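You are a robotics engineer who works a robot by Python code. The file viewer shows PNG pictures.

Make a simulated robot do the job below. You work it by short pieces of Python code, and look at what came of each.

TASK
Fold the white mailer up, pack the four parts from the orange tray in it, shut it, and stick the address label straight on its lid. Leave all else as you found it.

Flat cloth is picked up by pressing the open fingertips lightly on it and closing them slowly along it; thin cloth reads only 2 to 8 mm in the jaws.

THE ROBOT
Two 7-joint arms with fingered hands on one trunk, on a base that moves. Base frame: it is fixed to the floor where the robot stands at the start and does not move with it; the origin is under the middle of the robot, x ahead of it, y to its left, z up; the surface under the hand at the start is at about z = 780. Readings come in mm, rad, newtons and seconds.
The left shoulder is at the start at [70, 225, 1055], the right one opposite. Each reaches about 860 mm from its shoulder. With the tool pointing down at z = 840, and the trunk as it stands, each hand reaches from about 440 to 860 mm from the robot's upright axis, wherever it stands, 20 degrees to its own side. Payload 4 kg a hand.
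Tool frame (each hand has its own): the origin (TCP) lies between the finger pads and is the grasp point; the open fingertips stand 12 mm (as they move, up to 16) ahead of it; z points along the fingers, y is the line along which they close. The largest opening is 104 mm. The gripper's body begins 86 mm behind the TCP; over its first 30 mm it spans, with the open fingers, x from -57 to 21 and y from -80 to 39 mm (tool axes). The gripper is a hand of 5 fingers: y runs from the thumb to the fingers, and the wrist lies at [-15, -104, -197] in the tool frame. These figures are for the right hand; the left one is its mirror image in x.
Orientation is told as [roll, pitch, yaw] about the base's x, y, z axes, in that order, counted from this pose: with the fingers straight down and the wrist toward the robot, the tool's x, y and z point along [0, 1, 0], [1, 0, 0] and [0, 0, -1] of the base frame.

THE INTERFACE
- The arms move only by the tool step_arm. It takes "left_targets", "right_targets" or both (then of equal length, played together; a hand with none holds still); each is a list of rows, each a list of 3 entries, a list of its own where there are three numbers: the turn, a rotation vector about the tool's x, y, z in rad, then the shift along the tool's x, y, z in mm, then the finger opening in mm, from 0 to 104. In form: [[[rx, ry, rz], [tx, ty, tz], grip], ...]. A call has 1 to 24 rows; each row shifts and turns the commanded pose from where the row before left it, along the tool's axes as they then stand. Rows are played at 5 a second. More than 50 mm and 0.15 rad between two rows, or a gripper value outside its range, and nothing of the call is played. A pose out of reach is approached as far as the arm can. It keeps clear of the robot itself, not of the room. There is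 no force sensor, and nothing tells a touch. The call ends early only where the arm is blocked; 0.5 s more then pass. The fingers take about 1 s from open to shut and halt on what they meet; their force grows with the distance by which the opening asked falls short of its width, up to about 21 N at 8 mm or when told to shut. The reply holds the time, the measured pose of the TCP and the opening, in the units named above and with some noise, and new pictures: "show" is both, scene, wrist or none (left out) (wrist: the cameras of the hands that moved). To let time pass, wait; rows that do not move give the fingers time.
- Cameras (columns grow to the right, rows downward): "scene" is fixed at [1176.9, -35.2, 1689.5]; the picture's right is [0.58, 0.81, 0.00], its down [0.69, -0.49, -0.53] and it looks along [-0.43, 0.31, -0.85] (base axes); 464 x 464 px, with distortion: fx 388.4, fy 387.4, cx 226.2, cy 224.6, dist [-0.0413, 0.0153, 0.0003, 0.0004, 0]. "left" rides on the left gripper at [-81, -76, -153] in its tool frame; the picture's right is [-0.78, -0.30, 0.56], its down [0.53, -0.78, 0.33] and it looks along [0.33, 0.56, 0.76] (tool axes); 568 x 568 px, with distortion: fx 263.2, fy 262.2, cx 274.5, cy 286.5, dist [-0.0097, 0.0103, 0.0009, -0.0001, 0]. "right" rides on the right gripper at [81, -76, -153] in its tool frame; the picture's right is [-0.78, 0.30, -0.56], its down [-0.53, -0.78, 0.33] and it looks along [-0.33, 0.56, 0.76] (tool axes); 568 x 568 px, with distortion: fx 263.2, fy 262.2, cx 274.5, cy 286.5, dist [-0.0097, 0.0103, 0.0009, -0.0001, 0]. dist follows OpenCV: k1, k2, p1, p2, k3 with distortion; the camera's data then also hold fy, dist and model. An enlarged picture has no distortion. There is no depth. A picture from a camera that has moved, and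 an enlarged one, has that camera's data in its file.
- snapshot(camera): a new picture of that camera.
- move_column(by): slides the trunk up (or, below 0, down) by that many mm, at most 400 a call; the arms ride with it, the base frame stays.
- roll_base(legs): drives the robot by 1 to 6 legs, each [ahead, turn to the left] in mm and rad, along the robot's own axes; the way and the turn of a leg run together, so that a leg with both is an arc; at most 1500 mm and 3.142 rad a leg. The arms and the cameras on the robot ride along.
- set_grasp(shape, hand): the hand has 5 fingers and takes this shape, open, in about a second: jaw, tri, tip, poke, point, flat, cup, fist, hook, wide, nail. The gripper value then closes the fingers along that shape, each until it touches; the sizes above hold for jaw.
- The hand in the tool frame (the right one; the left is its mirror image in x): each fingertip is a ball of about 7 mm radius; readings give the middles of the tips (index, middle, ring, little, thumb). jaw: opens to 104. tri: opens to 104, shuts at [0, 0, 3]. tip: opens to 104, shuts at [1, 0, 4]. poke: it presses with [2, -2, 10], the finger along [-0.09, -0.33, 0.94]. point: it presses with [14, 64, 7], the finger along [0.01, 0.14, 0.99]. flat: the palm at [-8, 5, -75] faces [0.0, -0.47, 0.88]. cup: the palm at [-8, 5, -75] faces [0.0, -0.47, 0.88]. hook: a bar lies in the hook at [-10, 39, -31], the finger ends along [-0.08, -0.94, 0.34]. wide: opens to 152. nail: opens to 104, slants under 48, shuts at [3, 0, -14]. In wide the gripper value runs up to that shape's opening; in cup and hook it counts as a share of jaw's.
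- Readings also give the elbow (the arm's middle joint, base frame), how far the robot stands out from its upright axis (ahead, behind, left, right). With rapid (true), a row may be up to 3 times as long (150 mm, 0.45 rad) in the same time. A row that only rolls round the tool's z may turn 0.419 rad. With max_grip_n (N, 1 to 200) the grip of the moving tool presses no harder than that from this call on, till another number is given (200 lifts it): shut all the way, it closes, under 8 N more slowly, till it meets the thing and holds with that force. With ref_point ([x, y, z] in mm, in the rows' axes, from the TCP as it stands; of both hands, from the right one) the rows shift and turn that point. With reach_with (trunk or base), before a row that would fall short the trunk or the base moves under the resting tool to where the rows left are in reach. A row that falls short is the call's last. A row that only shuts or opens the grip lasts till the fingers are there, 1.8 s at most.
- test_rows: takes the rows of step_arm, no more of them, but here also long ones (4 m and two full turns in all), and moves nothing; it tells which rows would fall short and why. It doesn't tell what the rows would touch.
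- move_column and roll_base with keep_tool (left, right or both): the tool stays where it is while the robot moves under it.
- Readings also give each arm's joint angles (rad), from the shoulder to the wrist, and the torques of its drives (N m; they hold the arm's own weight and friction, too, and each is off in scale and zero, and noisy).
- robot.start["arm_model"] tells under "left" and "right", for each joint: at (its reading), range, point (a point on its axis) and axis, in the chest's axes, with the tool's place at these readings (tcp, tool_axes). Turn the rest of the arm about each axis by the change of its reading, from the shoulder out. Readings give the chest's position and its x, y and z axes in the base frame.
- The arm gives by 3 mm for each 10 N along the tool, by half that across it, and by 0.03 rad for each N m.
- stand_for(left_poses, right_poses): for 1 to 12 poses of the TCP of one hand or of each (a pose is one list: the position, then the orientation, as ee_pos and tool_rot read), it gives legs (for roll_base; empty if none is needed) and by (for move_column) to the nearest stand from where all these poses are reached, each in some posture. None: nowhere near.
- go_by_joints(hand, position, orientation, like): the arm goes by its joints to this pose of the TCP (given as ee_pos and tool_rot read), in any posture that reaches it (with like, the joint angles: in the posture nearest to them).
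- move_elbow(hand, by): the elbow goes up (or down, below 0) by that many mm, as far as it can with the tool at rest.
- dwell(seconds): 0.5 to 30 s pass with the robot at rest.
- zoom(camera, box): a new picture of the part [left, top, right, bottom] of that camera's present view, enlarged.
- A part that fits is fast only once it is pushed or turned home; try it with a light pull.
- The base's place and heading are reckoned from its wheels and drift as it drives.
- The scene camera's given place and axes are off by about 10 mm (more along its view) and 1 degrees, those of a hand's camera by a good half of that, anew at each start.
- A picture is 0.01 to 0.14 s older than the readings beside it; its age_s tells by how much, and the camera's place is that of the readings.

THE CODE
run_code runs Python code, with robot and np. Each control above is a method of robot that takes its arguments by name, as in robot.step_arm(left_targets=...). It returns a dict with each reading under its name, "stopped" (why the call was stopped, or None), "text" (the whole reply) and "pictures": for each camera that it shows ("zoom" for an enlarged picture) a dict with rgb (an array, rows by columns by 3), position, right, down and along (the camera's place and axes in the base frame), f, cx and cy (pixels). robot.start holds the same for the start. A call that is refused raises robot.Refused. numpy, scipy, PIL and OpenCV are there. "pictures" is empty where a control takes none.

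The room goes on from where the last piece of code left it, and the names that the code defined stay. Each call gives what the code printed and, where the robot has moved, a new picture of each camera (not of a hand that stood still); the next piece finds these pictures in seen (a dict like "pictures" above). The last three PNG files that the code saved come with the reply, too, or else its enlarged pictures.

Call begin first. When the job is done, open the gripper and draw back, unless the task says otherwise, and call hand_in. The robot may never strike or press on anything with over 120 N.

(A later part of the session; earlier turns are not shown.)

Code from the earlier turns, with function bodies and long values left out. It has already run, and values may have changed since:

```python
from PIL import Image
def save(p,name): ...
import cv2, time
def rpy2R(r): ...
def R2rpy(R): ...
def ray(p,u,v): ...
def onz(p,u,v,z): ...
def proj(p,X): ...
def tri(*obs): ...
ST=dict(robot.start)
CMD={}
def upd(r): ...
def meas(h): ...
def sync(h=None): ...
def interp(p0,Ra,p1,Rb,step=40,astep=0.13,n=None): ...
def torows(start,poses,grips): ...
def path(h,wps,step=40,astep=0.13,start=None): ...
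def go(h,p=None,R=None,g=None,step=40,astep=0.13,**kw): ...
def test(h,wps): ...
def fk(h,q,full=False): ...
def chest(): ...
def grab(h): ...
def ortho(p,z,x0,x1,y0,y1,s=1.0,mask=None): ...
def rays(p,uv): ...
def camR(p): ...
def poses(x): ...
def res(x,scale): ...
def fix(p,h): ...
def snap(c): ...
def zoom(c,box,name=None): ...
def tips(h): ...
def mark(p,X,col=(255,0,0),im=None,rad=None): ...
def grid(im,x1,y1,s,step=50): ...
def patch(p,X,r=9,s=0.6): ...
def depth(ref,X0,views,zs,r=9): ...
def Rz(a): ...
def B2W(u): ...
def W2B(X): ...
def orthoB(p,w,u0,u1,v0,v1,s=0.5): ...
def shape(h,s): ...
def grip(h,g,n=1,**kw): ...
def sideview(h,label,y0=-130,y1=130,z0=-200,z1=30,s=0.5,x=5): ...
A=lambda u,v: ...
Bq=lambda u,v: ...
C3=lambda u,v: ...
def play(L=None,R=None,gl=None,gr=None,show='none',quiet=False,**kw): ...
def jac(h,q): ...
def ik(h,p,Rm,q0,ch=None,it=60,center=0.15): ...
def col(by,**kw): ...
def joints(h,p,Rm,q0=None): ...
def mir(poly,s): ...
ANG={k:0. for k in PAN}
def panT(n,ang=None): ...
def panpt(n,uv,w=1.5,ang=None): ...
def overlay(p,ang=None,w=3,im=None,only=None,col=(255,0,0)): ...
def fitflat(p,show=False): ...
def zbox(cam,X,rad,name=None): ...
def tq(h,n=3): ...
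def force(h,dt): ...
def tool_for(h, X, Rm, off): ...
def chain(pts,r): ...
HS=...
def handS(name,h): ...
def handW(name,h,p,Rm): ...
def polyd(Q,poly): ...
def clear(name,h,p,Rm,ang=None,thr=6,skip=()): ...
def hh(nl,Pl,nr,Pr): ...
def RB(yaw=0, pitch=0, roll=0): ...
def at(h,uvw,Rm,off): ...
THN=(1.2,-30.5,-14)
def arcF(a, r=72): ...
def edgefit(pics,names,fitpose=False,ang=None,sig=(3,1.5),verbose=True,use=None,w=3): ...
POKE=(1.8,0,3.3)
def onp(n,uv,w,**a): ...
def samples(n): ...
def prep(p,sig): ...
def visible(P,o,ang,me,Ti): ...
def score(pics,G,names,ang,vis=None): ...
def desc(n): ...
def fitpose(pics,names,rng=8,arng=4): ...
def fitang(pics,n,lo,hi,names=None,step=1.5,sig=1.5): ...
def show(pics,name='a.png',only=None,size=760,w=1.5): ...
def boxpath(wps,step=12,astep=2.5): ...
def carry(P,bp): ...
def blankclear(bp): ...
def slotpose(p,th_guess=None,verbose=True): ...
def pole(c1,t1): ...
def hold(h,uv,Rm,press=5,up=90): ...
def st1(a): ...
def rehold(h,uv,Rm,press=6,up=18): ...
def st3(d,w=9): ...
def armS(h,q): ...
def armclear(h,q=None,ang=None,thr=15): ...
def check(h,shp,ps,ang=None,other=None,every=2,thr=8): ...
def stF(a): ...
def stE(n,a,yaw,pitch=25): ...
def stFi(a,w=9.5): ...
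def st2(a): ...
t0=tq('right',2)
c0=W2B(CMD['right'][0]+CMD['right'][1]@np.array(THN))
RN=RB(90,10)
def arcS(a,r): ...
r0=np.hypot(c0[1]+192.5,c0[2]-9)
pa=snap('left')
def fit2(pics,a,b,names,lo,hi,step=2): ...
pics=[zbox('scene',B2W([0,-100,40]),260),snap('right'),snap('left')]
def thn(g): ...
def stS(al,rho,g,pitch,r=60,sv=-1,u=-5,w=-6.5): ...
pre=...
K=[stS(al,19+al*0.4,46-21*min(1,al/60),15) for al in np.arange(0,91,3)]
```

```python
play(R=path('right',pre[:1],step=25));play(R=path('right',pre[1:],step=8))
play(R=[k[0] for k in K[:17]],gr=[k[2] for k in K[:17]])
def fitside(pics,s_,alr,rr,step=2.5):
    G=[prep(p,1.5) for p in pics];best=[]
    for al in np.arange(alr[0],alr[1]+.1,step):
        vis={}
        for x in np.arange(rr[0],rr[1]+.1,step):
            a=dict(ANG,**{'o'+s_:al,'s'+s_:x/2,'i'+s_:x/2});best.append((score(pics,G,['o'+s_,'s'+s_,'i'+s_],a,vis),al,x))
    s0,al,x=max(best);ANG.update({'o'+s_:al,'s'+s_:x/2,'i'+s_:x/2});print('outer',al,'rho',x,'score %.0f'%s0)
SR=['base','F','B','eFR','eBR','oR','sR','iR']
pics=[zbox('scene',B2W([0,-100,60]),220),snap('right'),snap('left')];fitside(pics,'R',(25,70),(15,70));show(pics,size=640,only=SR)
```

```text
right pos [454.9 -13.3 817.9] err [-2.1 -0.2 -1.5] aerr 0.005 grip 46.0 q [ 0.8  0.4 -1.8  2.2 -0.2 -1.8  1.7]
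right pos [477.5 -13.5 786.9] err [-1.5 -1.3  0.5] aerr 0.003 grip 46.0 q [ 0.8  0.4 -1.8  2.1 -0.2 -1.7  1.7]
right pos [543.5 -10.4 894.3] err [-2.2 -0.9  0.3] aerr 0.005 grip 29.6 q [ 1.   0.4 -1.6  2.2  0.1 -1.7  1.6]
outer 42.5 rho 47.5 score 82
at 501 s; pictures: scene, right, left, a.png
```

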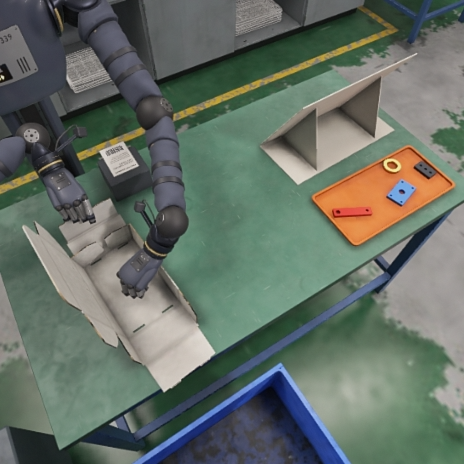

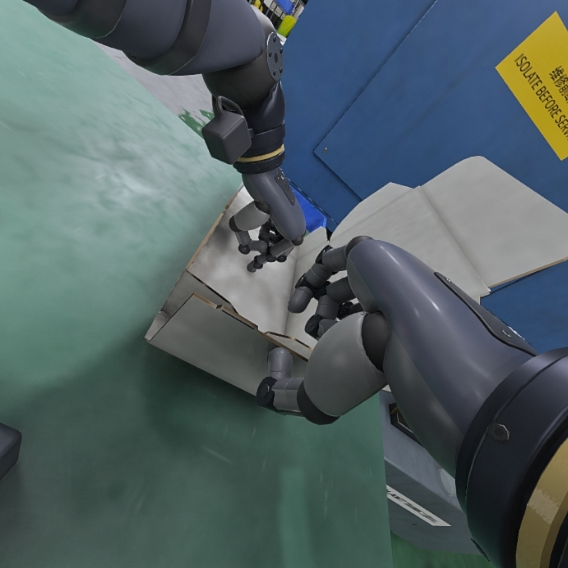

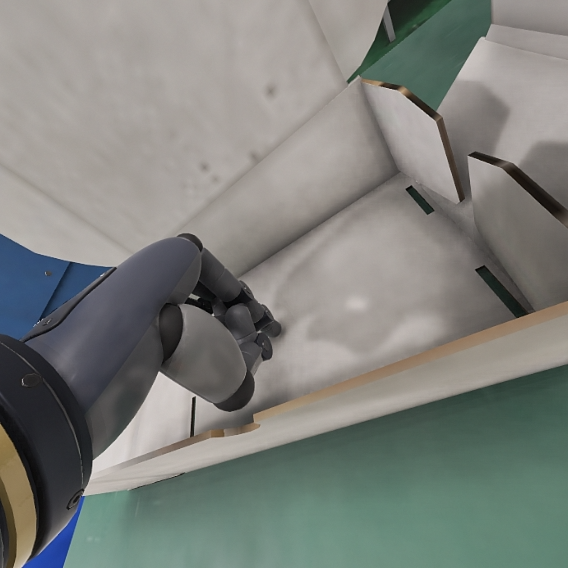

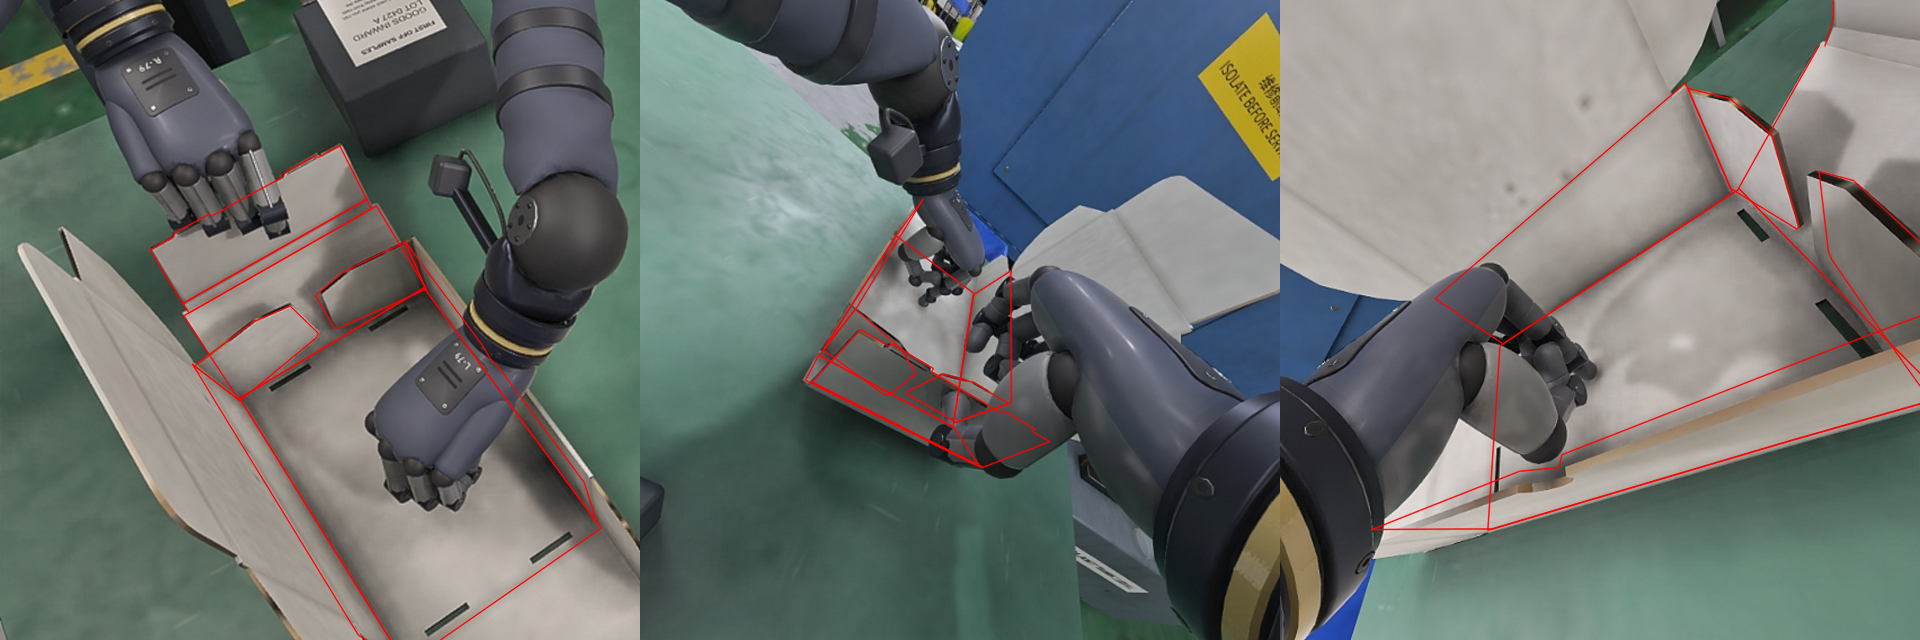

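```python
K=[stS(al,47.5+(al-42.5)*0.55,max(18,29-(al-42.5)*0.3),15+(al-42.5)*0.1,r=59) for al in np.arange(45,91,3)]
check('right','nail48',[k[0] for k in K],[k[1] for k in K],other='poke',thr=0,every=3)
print(hh('poke',CMD['left'],'nail0',K[-1][0]))
```

```text
15 [663.6  -4.7 876.3] [('thumb', 'iR', -1), (15, 'palm', 'index')]
checked 16 q end [ 1.   0.4 -1.5  1.8  0.  -1.4  1.5]
(22, 'palm', 'index')
at 501 s; pictures: none, as the robot has not moved
```

```python
play(R=[k[0] for k in K],gr=[k[2] for k in K])
pics=[zbox('scene',B2W([0,-100,60]),180),snap('right'),snap('left')];fitside(pics,'R',(70,100),(55,110));fitang(pics,'F',78,98,['F','eFL'],step=1);fitang(pics,'B',72,98,['B','eBL','lid','dL','dR'],step=1);show(pics,size=640,only=SR)
```

```text
right pos [662.4  -5.5 877.7] err [-1.2 -0.8  1.4] aerr 0.005 grip 18.6 q [ 1.1  0.4 -1.6  1.8  0.1 -1.4  1.5]
outer 92.5 rho 70.0 score 112
F 86 (score 87, next 55 at 95)
B 82 (score 96, next 21 at 92)
at 505 s; pictures: scene, right, a.png
```

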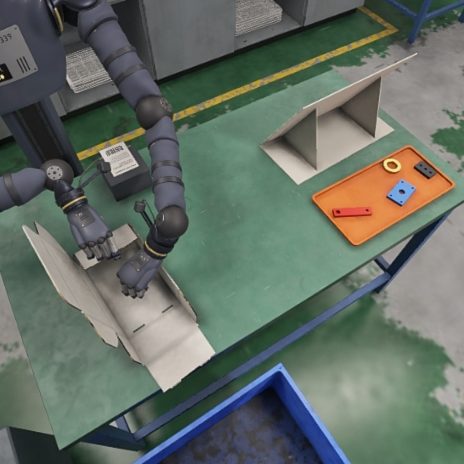

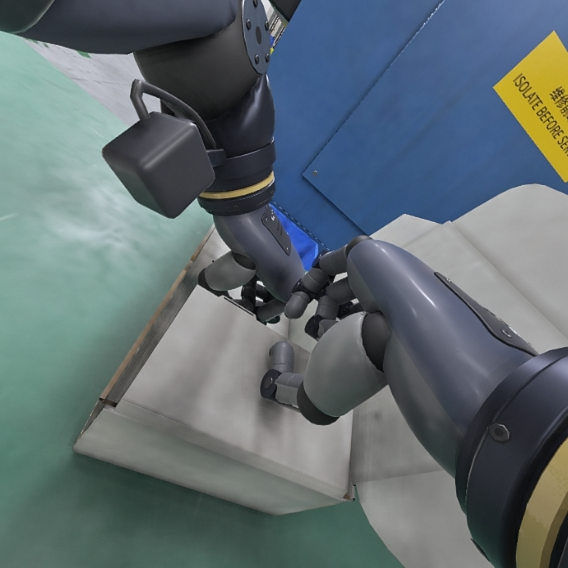

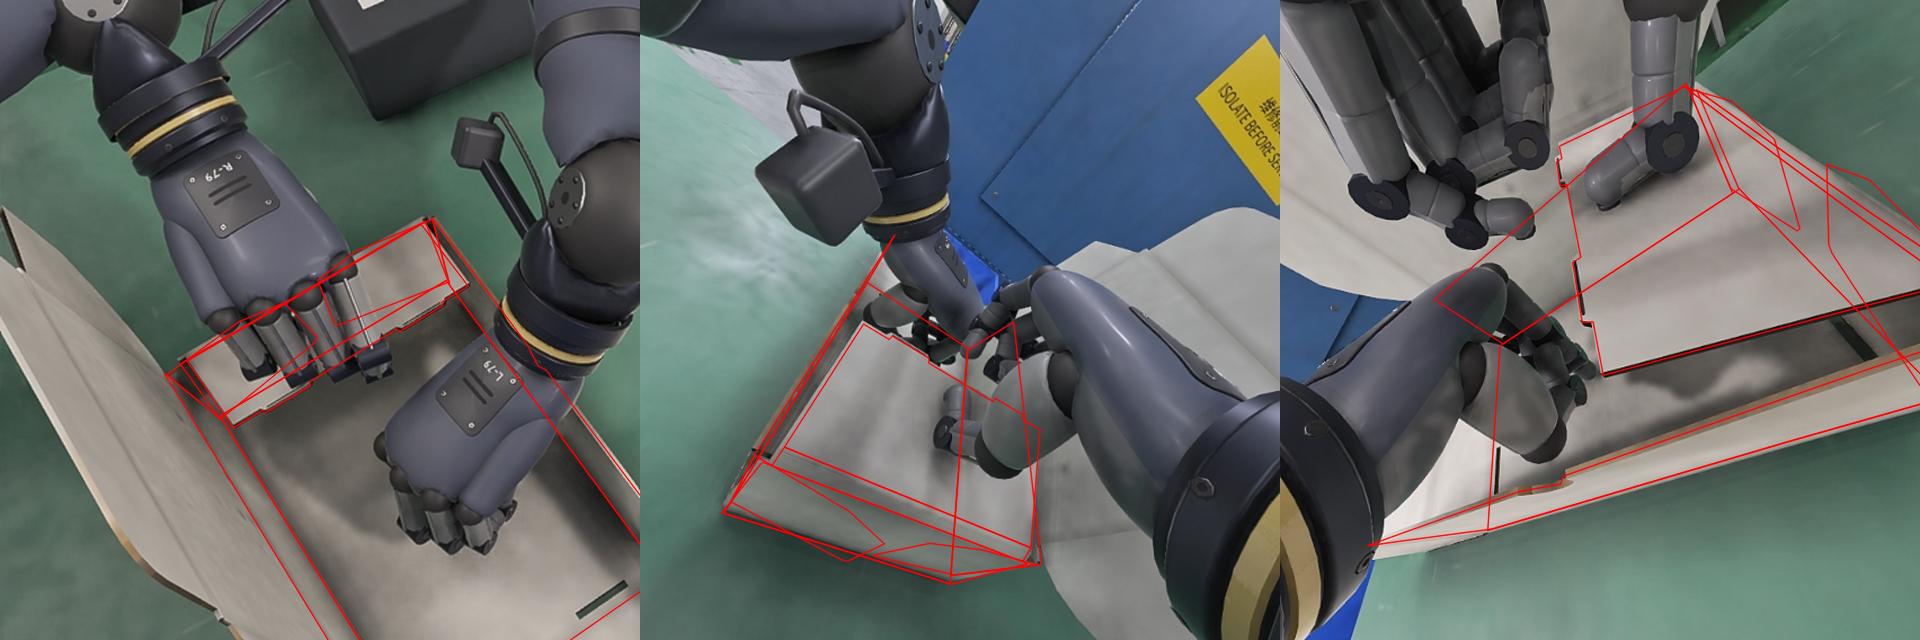

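```python
upd(robot.dwell(seconds=6))
K=[stS(al,70-(90-al)*0.75,30,18,r=59) for al in np.arange(88,38,-3)]
play(R=[k[0] for k in K],gr=[k[2] for k in K])
go('right',CMD['right'][0]+[-25,0,35],step=12)
pics=[zbox('scene',B2W([0,-100,60]),200),snap('right'),snap('left')];fitside(pics,'R',(40,85),(20,65));fitang(pics,'F',78,98,['F','eFL'],step=1);fitang(pics,'B',72,98,['B','eBL','lid','dL','dR'],step=1);fitang(pics,'eFR',70,110,step=1);fitang(pics,'eBR',70,110,step=1);show(pics,size=640,only=SR)
```

```text
right pos [522.3 -10.6 883.6] err [-2.4 -0.2  1.5] aerr 0.010 grip 30.3 q [ 1.   0.4 -1.7  2.2 -0.1 -1.8  1.6]
right pos [498.1 -12.1 918.8] err [-1.6 -1.7  1.7] aerr 0.010 grip 30.3 q [ 1.   0.4 -1.6  2.3 -0.  -1.9  1.6]
outer 57.5 rho 32.5 score 82
F 86 (score 90, next 67 at 95)
B 82 (score 120, next 27 at 92)
eFR 86 (score 43, next 17 at 77)
eBR 85 (score 53, next 25 at 76)
at 516 s; pictures: scene, right, a.png
```

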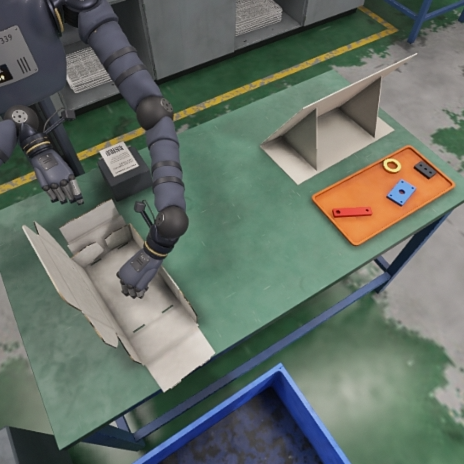

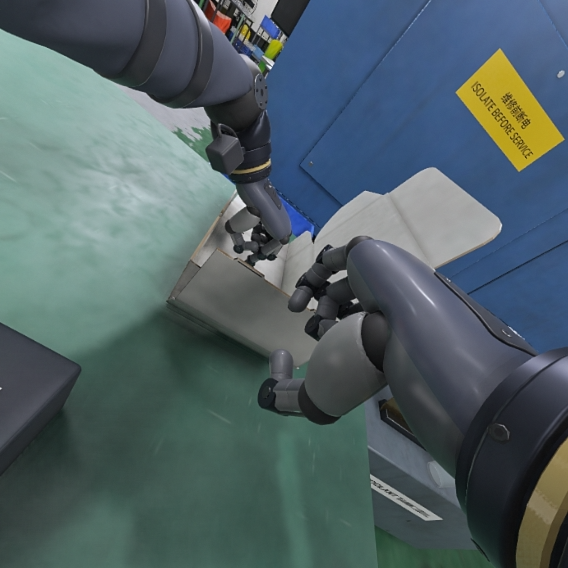

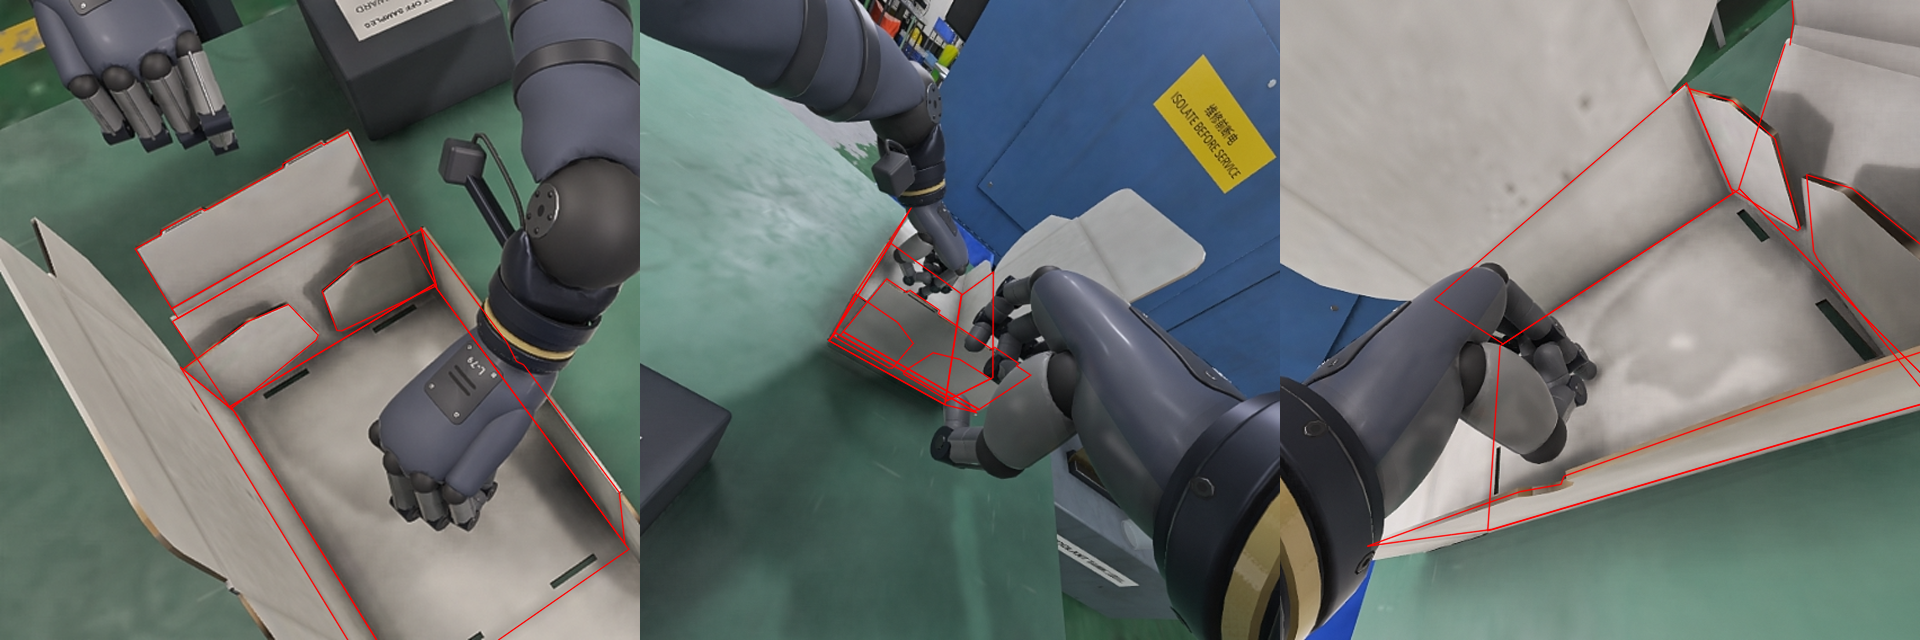

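```python
def jawname(g):
    k='jaw%d'%int(round(g))
    if k not in HS: t=np.clip(g/104,0,1);HS[k]=(np.array(HS['jaw0'])*(1-t)+np.array(HS['jaw104'])*t).tolist()
    return k
def roll_key(al,rho,r,ht,sv=-1,u=-8,free=None,sq=0):
    s_='R' if sv<0 else 'L';ang=dict(ANG,**{'o'+s_:al,'s'+s_:rho/2,'i'+s_:rho/2})
    Fp=panpt('i'+s_,(u,sv*(200+r)),-7+sq,ang)[0]
    if free is None:
        Tp=panpt('o'+s_,(u,sv*(120+ht)),-7+sq,ang)[0];d=Fp-Tp;g=np.linalg.norm(d)-14.5;pitch=np.degrees(np.arctan2(d[2],-sv*d[1]))
    else: g,pitch=free
    return at('right' if sv<0 else 'left',Fp,RB(-sv*90,pitch),(0,g/2+7,3.5)),ang,float(np.clip(g,0,104)),pitch
def rollplan(al0,rho0,sv):
    K=[]
    for t in np.linspace(-0.1,1,14): K.append(roll_key(al0+(90-al0)*t,rho0+(70-rho0)*t,52,0,sv,free=(104-25*max(t,0),25+8*max(t,0))))
    KB=[roll_key(90,75,51,0,sv,free=(72,33))]
    for rho in np.arange(80,181,5):
        t=(rho-80)/100;KB.append(roll_key(90,rho,50-8*t*t,47-15*t,sv))
    return K,KB
shape('right','jaw');grip('right',104)
KA,KB=rollplan(57.5,32.5,-1)
q=ST['right_joint angles']
for k in KA[::3]+KB[::2]+[KB[-1]]:
    P,ang,g,pt=k;q,e,mg,el=ik('right',*P,q,it=16,center=0.05)
    print('%.0f %.0f g %.0f pitch %.0f'%(ang['oR'],ang['iR']*2,g,pt),clear(jawname(g),'right',*P,ang,thr=4),hh('poke',CMD['left'],jawname(g),P)[0],'%.2f %.2f'%(e,mg))
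Pa=(KA[0][0][0]+[-15,0,0],KA[0][0][1]);Pu=(Pa[0]+[0,0,45],Pa[1])
print(Pa[0],test('right',[Pu,Pa]+[k[0] for k in KA[::4]+KB[::4]])[:200])
```

```text
right pos [498.1 -12.2 918.4] err [-1.6 -1.8  1.3] aerr 0.009 grip 102.6 q [ 1.   0.4 -1.6  2.3 -0.  -1.9  1.6]
54 29 g 104 pitch 25 [('index', 'iR', 2), ('middle', 'iR', 0), ('ring', 'iR', 1)] 112 0.00 0.06
62 38 g 100 pitch 26 [('index', 'iR', 2), ('middle', 'iR', 0), ('ring', 'iR', 2)] 90 0.00 0.14
71 48 g 94 pitch 28 [('index', 'iR', 1), ('middle', 'iR', 0), ('ring', 'iR', 3)] 72 0.00 0.23
79 57 g 87 pitch 30 [('index', 'iR', 1), ('middle', 'iR', 0), ('ring', 'iR', 4)] 62 0.00 0.33
87 67 g 81 pitch 32 [('index', 'iR', 1), ('middle', 'iR', 0)] 56 0.00 0.43
90 75 g 72 pitch 33 [('index', 'iR', 0), ('middle', 'iR', 0), ('ring', 'iR', 4)] 55 0.00 0.48
90 85 g 63 pitch 35 [('index', 'iR', 0), ('middle', 'iR', -1), ('ring', 'iR', 3), ('thumb', 'eFR', 0), ('thumb', 'oR', 0)] 56 0.00 0.52
90 95 g 60 pitch 29 [('index', 'iR', 0), ('middle', 'iR', -1), ('ring', 'iR', 3), ('thumb', 'eFR', 0), ('thumb', 'oR', 0)] 55 0.00 0.54
90 105 g 57 pitch 24 [('index', 'iR', -1), ('middle', 'iR', -1), ('ring', 'iR', 3), ('thumb', 'eFR', 0), ('thumb', 'oR', 0)] 53 0.00 0.54
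90 115 g 53 pitch 18 [('index', 'iR', -1), ('middle', 'iR', -1), ('ring', 'iR', 3), ('thumb', 'eFR', -1), ('thumb', 'oR', 0)] 50 0.00 0.54
90 125 g 48 pitch 13 [('index', 'iR', -1), ('middle', 'iR', -1), ('ring', 'iR', 2), ('thumb', 'eFR', -1), ('thumb', 'oR', 0)] 49 0.00 0.53
90 135 g 43 pitch 8 [('index', 'iR', -1), ('middle', 'iR', -2), ('ring', 'iR', 2), ('thumb', 'eFR', -1), ('thumb', 'oR', -1)] 48 0.00 0.52
90 145 g 36 pitch 4 [('index', 'iR', -2), ('middle', 'iR', -2), ('ring', 'iR', 2), ('thumb', 'eFR', -1), ('thumb', 'oR', -1)] 49 0.00 0.51
90 155 g 30 pitch -1 [('index', 'iR', -2), ('middle', 'iR', -2), ('ring', 'iR', 1), ('thumb', 'eFR', -1), ('thumb', 'oR', -1), ('thumb', 'sR', 3)] 49 0.00 0.49
90 165 g 23 pitch -4 [('index', 'iR', -2), ('middle', 'iR', -3), ('ring', 'iR', 0), ('thumb', 'eFR', -2), ('thumb', 'oR', -1), ('thumb', 'sR', 2)] 50 0.00 0.48
90 175 g 15 pitch -6 [('index', 'iR', -2), ('middle', 'iR', -3), ('ring', 'iR', 0), ('little', 'iR', 3), ('thumb', 'eFR', -2), ('thumb', 'oR', -1), ('thumb', 'sR', 3)] 51 0.00 0.47
90 180 g 12 pitch -7 [('index', 'iR', -2), ('middle', 'iR', -3), ('ring', 'iR', -1), ('little', 'iR', 1), ('thumb', 'eFR', -2), ('thumb', 'oR', -1), ('thumb', 'sR', 4)] 52 0.00 0.47
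[454.3  -8.4 876.3] right hand would fall short: row 1, 2 (row 1: the arm would meet the robot's body; short by 6.0 mm and 0.017 rad; another posture of the arm reaches the last pose; with reach_with the robot looks for
at 518 s; pictures: scene, right
```

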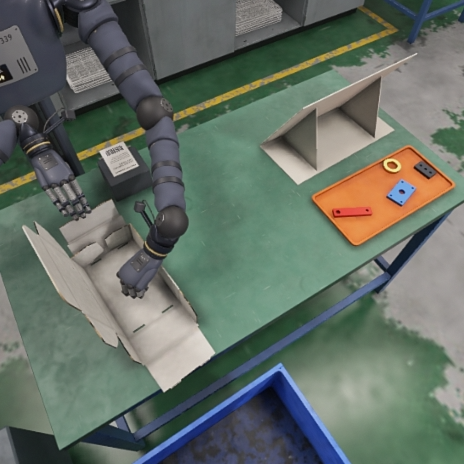

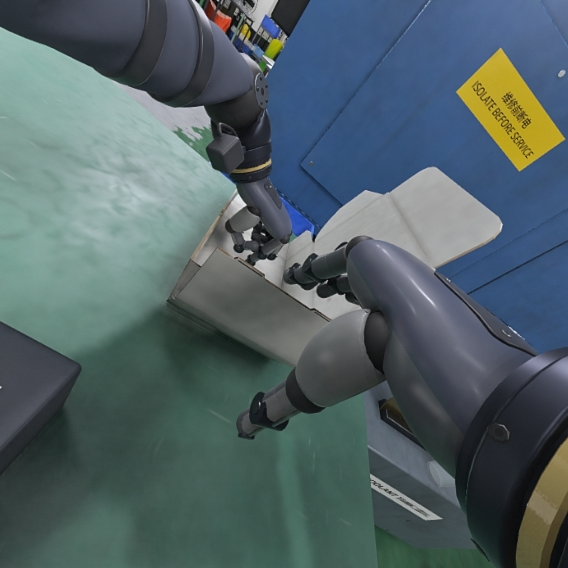

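```python
def rollplan(al0,rho0,sv):
    K=[]
    for t in np.linspace(-0.1,1,14): K.append(roll_key(al0+(90-al0)*t,rho0+(70-rho0)*t,52,0,sv,free=(30+49*max(t,0),23+10*max(t,0))))
    KB=[roll_key(90,75,51,0,sv,free=(72,33))]
    for rho in np.arange(80,181,5):
        t=(rho-80)/100;KB.append(roll_key(90,rho,50-8*t*t,47-15*t,sv))
    return K,KB
KA,KB=rollplan(57.5,32.5,-1)
print([clear(jawname(k[2]),'right',*k[0],k[1],thr=0) for k in KA])
go('right',CMD['right'][0]+[0,0,6],g=30);grip('right',30,2)
Pa=(KA[0][0][0]+[-5,0,0],KA[0][0][1]);Pu=(Pa[0]+[0,0,20],Pa[1])
t=test('right',[Pu,Pa]+[k[0] for k in KA[::4]+KB[::4]]);print(t[:200]);assert t.startswith('every')
play(R=path('right',[Pu,Pa],step=12))
KK=KA+KB[:7]
play(R=[k[0] for k in KK],gr=[k[2] for k in KK]);print(W2B(tips('right')))
ANG.update(KK[-1][1])
pics=[zbox('scene',B2W([0,-100,60]),160),snap('right'),snap('left')];fitside(pics,'R',(80,97.5),(85,125));show(pics,size=640,only=SR)
```

```text
[[('middle', 'iR', -6), ('ring', 'iR', -1)], [('middle', 'iR', -5)], [('middle', 'iR', -3)], [('middle', 'iR', -1)], [], [], [], [], [], [], [], [], [('middle', 'iR', 0)], [('middle', 'iR', 0)]]
right pos [497.7 -12.5 923.4] err [-2.  -2.1  0.3] aerr 0.009 grip 74.1 q [ 1.   0.4 -1.6  2.4  0.  -1.9  1.6]
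right pos [498.5 -12.4 924.2] err [-1.2 -2.   1.1] aerr 0.009 grip 29.6 q [ 1.   0.4 -1.6  2.4  0.  -1.9  1.6]
every row is in reach
right fingertips at the last pose, as now bent (base frame): [[609.0, 2.0, 811.0], [611.0, -15.0, 811.0], [612.0, -31.0, 814.0], [617.0, -47.0, 827.0], [566.0, -6.0, 817.0]]
right pos [496.3  -9.  893. ] err [-1.3 -1.9  0.3] aerr 0.010 grip 30.9 q [ 0.9  0.4 -1.8  2.3 -0.2 -1.9  1.7]
right pos [605.8  -3.8 844.9] err [-1.  -1.   2.5] aerr 0.006 grip 58.6 q [ 1.   0.4 -1.7  1.9 -0.1 -1.5  1.7]
[[ -13.2  -63.5   75.5]
 [   3.8  -63.2   76.2]
 [  20.   -63.7   78.7]
 [  35.8  -67.5   91.7]
 [  -6.6 -131.1   47.1]]
outer 92.5 rho 100.0 score 110
at 525 s; pictures: scene, right, a.png
```

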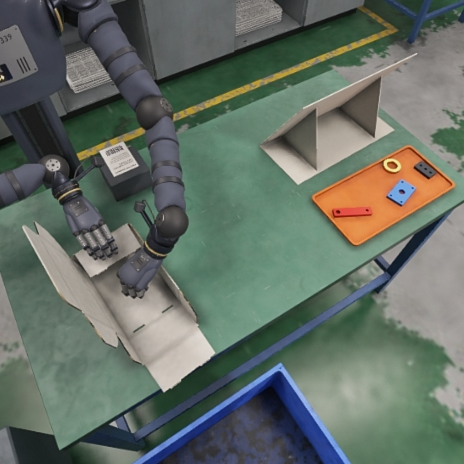

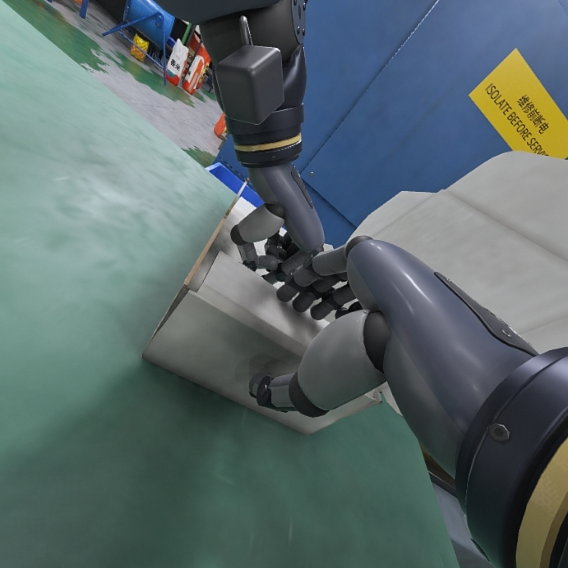

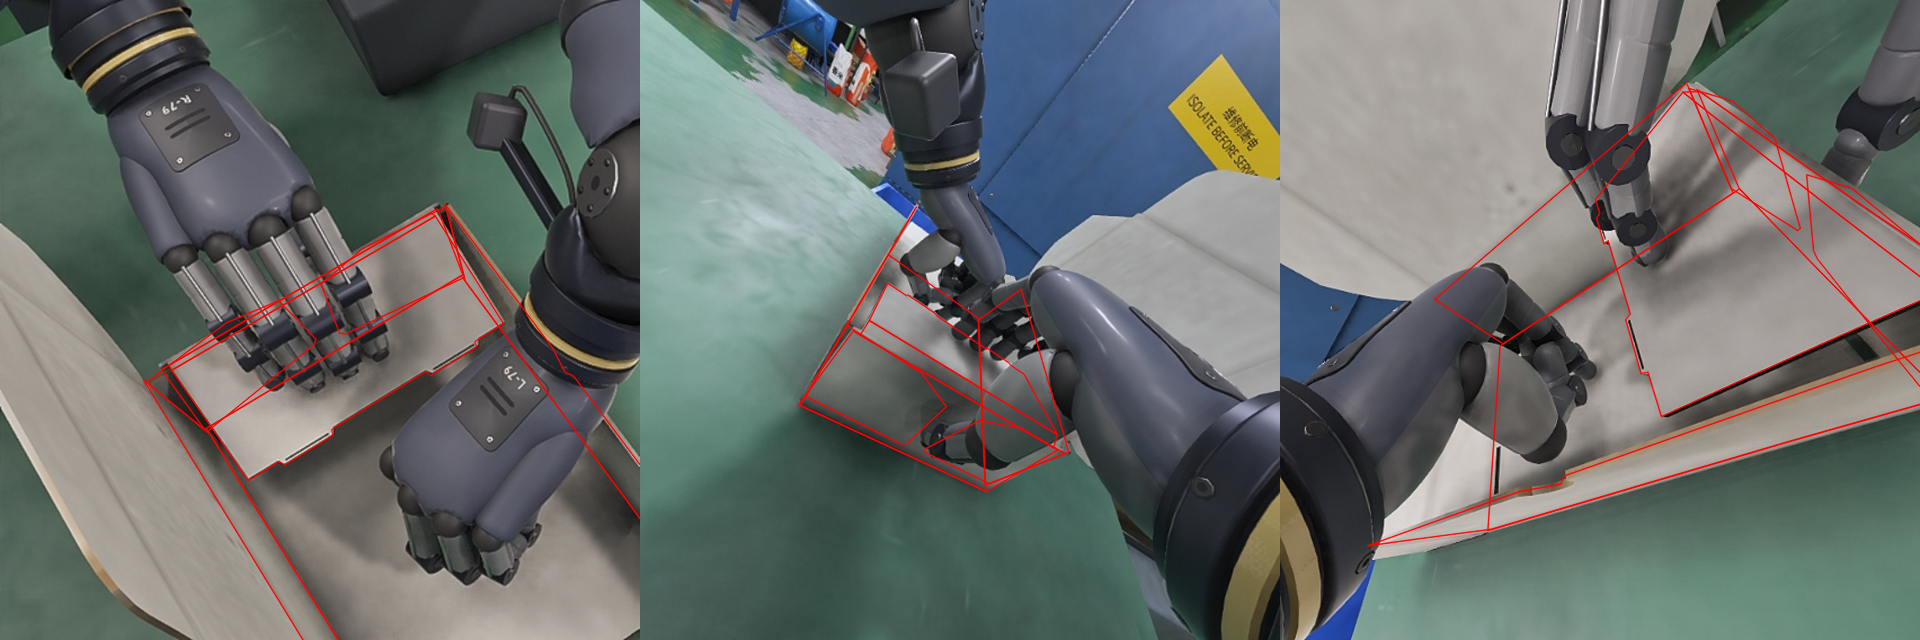

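```python
KK=KB[7:18]
play(R=[k[0] for k in KK for _ in(0,1)],gr=[k[2] for k in KK for _ in (0,1)]);print(W2B(tips('right')))
ANG.update(KK[-1][1])
pics=[zbox('scene',B2W([0,-100,40]),130),snap('right'),snap('left')];fitside(pics,'R',(80,97.5),(135,175));fitang(pics,'F',78,98,['F','eFL'],step=1);fitang(pics,'B',72,98,['B','eBL','lid','dL','dR'],step=1)
Image.fromarray(np.hstack([cv2.resize(p['rgb'],(640,640)) for p in pics])).save('a.png')
```

```text
right pos [596.8  -4.2 824.3] err [ 0.9 -0.9  5.2] aerr 0.017 grip 36.0 q [ 1.1  0.4 -1.6  1.8  0.5 -1.4  1.5]
[[ -13.   -81.8   39.8]
 [   3.6  -79.9   40.6]
 [  21.2  -83.7   43. ]
 [  36.2  -81.5   55.4]
 [  -7.5 -127.6   42.8]]
outer 92.5 rho 147.5 score 88
F 86 (score 73, next 37 at 95)
B 82 (score 81, next 18 at 91)
at 530 s; pictures: scene, right, a.png
```

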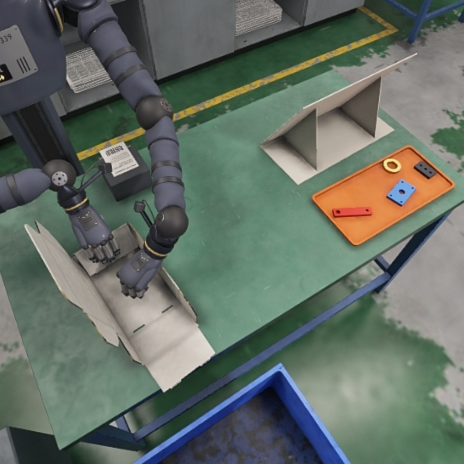

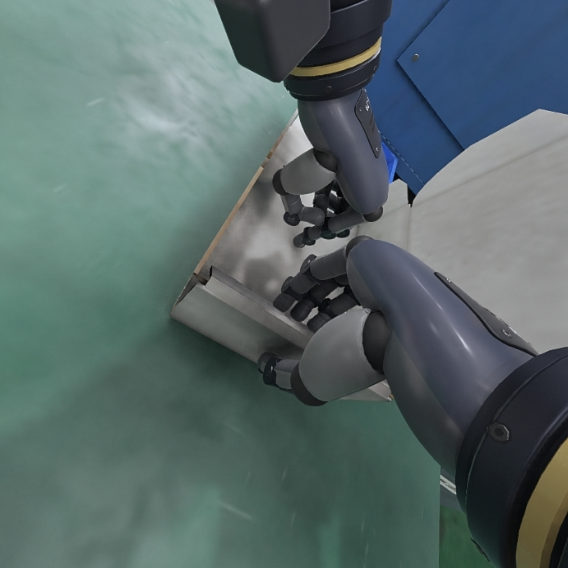

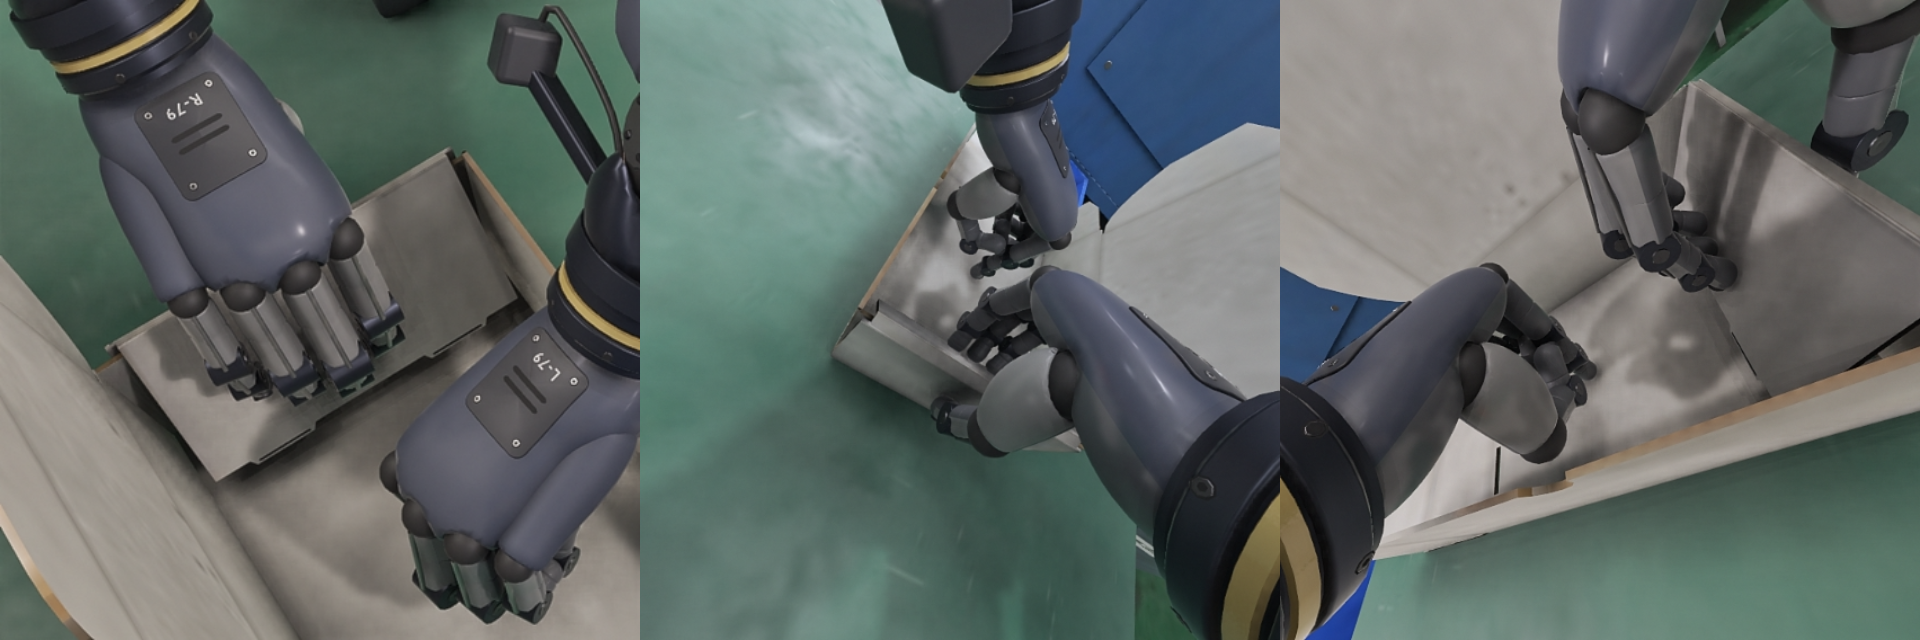

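```python
a=zbox('right',B2W([-73,-112,68]),35);b=zbox('left',B2W([-20,-75,10]),60);c_=zbox('scene',B2W([60,-95,40]),60)
Image.fromarray(np.hstack([(255*(cv2.resize(p['rgb'],(640,640))/255.)**0.7).astype(np.uint8) for p in (a,b,c_)])).save('a.png')
G=[prep(p,1.5) for p in pics+[a,b,c_]];best=[]
for al in (88,90,92,94):
  for s1 in range(50,131,10):
    vis={}
    for rho in range(140,160,2): best.append((score(pics+[a,b,c_],G,['oR','sR','iR'],dict(ANG,oR=al,sR=s1,iR=rho-s1),vis),al,s1,rho))
print(sorted(best)[::-1][:5])
print(force('right',tq('right',1)-t0))
```

```text
[(np.float64(135.5182526748252), 92, 60, 148), (np.float64(132.5269567422738), 90, 70, 148), (np.float64(132.3415037797174), 92, 50, 146), (np.float64(131.06606592502158), 92, 130, 156), (np.float64(129.16843857466966), 94, 130, 156)]
[ 2.9  2.7 -6.1]
at 530 s; pictures: scene, a.png
```

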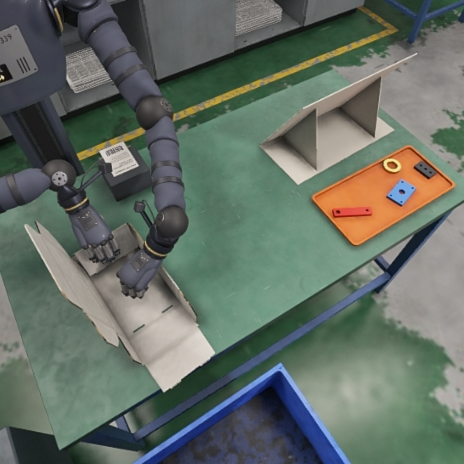

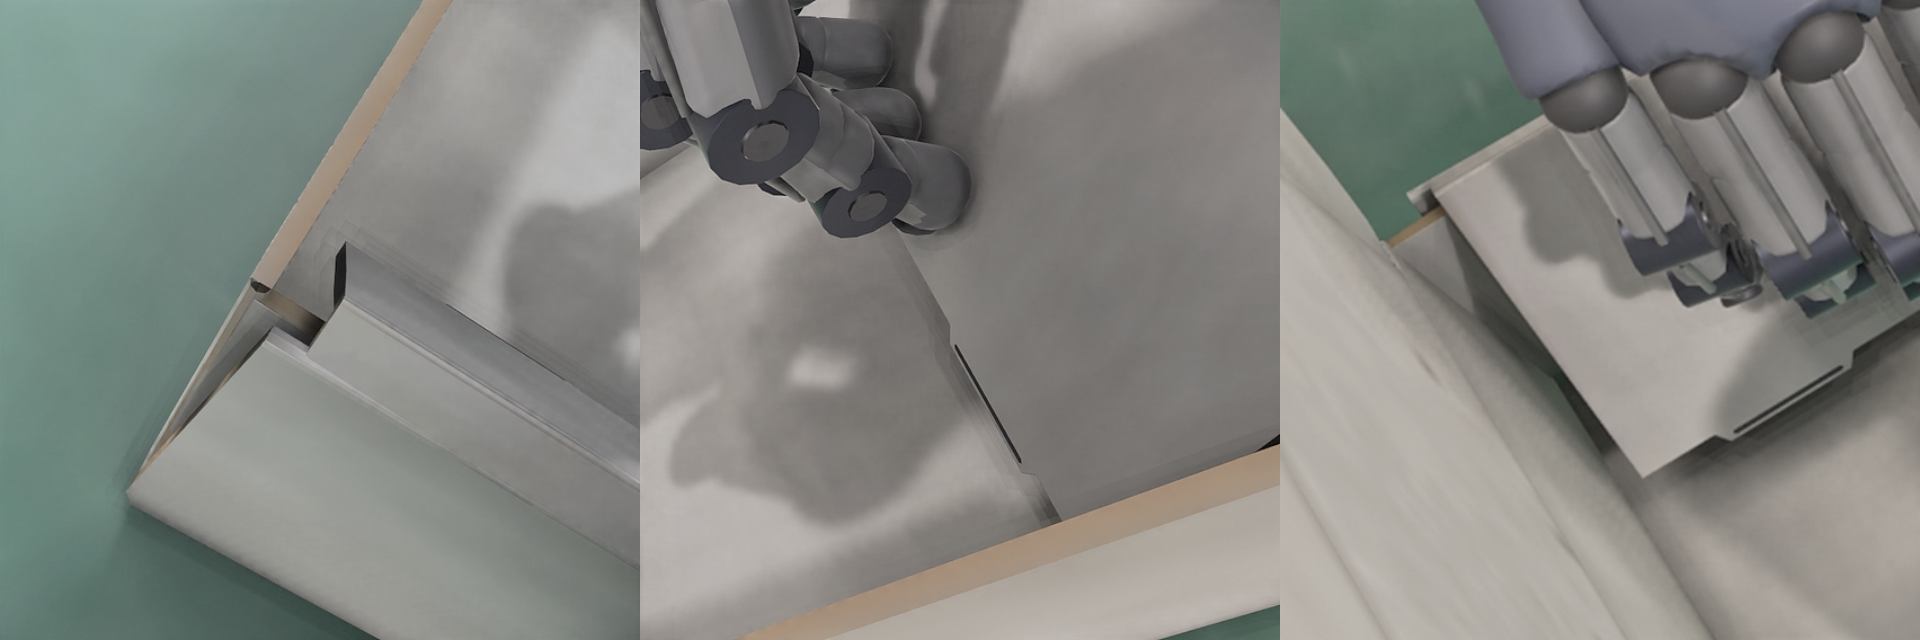

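```python
KK=KB[11:18][::-1]
play(R=[k[0] for k in KK],gr=[k[2] for k in KK]);ANG.update(KK[-1][1]);print(KK[-1][2],ANG['iR']*2)
go('left',CMD['left'][0]+[0,0,40],step=10,quiet=True)
RL=RB(0,10)
def stL(B,lid,w=-7.5,r=349):
    ang=dict(ANG,B=B,lid=lid);return at('left',panpt('tuck',(r,10),w,ang)[0],RL,POKE),ang
Pa=stL(82,-1,-22)[0];Pu=(Pa[0]+[0,0,45],RL)
wp=[at('left',[-10,22,200],RL,POKE),at('left',[20,15,320],RL,POKE),Pu,Pa]
check('left','poke',path('left',wp),other='jaw43' if 'jaw43' in HS else jawname(43),thr=4,every=2)
print(test('left',wp+[stL(91,8)[0]])[:200])
```

```text
right pos [602.5  -4.9 831.6] err [-1.7 -2.   1.6] aerr 0.008 grip 44.5 q [ 1.   0.4 -1.6  1.9  0.2 -1.5  1.6]
45.401995443950476 130.0
  13 [ 721.4 -146.3 1050.9] [('thumb', 'tuck', -1)]
checked 14 q end [ 1.4 -0.1 -0.9  0.8  1.5 -1.3 -0.8]
every row is in reach
left fingertips at the last pose, as now bent (base frame): [[715.0, -58.0, 1054.0], [725.0, -46.0, 1103.0], [741.0, -41.0, 1112.0], [753.0, -38.0, 1117.0], [710.0, -49.0, 1097.0
at 533 s; pictures: scene, right, left
```

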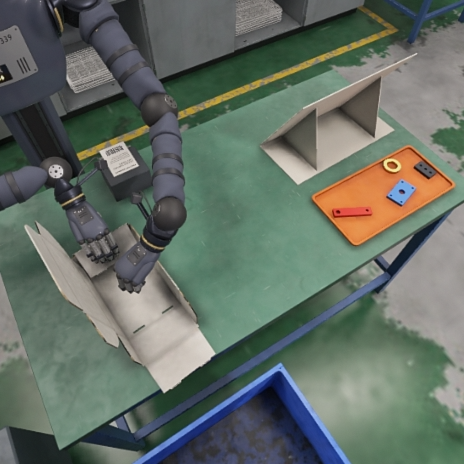

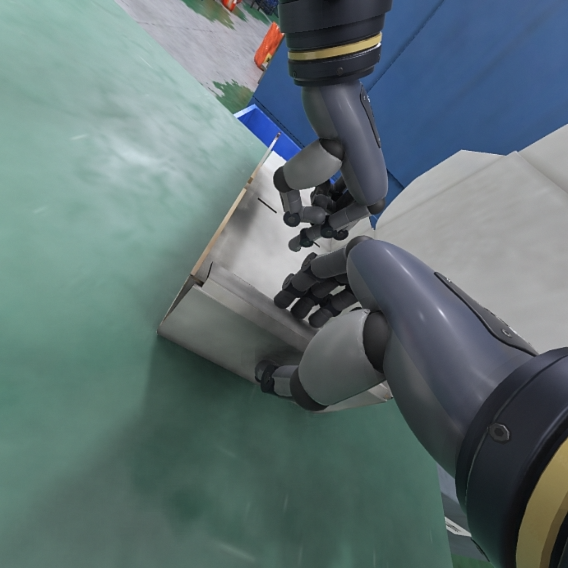

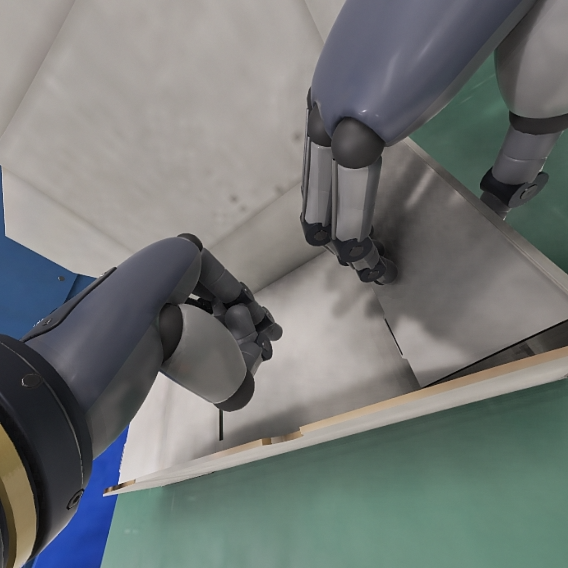

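```python
pics=[zbox('scene',B2W([0,0,60]),300),snap('left')];fitpose(pics,['base','oL','iL','F','eFL','B','eBL','lid','dL','dR','tuck'],2,1);fitang(pics,'B',72,98,['B','eBL','lid','dL','dR','tuck'],step=1)
Pa=stL(ANG['B'],-1,-19,352)[0];Pu=(Pa[0]+[0,0,45],RL)
play(L=path('left',wp[:2]+[Pu]));go('left',*Pa,step=10)
play(L=path('left',[stL(b,l,r=351)[0] for b,l in((ANG['B'],-1),(85,1),(88,4),(91,7))],step=6))
ANG.update(B=90,lid=8)
pics=[zbox('scene',B2W([0,0,60]),300),snap('left'),snap('right')];fitang(pics,'B',72,98,['B','eBL'],step=1);fitang(pics,'lid',-5,25,['lid','dL','dR'],step=1);show(pics,size=640)
```

```text
pose [704.8  -4.  780. ] -88.66 score 314
B 81 (score 117, next 49 at 93)
left pos [ 718.7 -144.7 1099.6] err [-1.2  1.2  1.4] aerr 0.001 grip 0.1 q [ 1.5 -0.1 -1.   0.8  1.6 -1.3 -0.8]
left pos [ 718.4 -147.3 1053.4] err [-1.5 -1.4  0.2] aerr 0.001 grip 0.1 q [ 1.4 -0.  -1.1  0.8  1.7 -1.2 -0.8]
left pos [ 716.1  -59.7 1059. ] err [-1.8 -1.  -0. ] aerr 0.001 grip 0.1 q [ 1.4  0.2 -1.1  1.   1.8 -1.2 -0.8]
B 90 (score 67, next 23 at 81)
lid 8 (score 94, next 51 at 18)
at 542 s; pictures: scene, left, a.png
```

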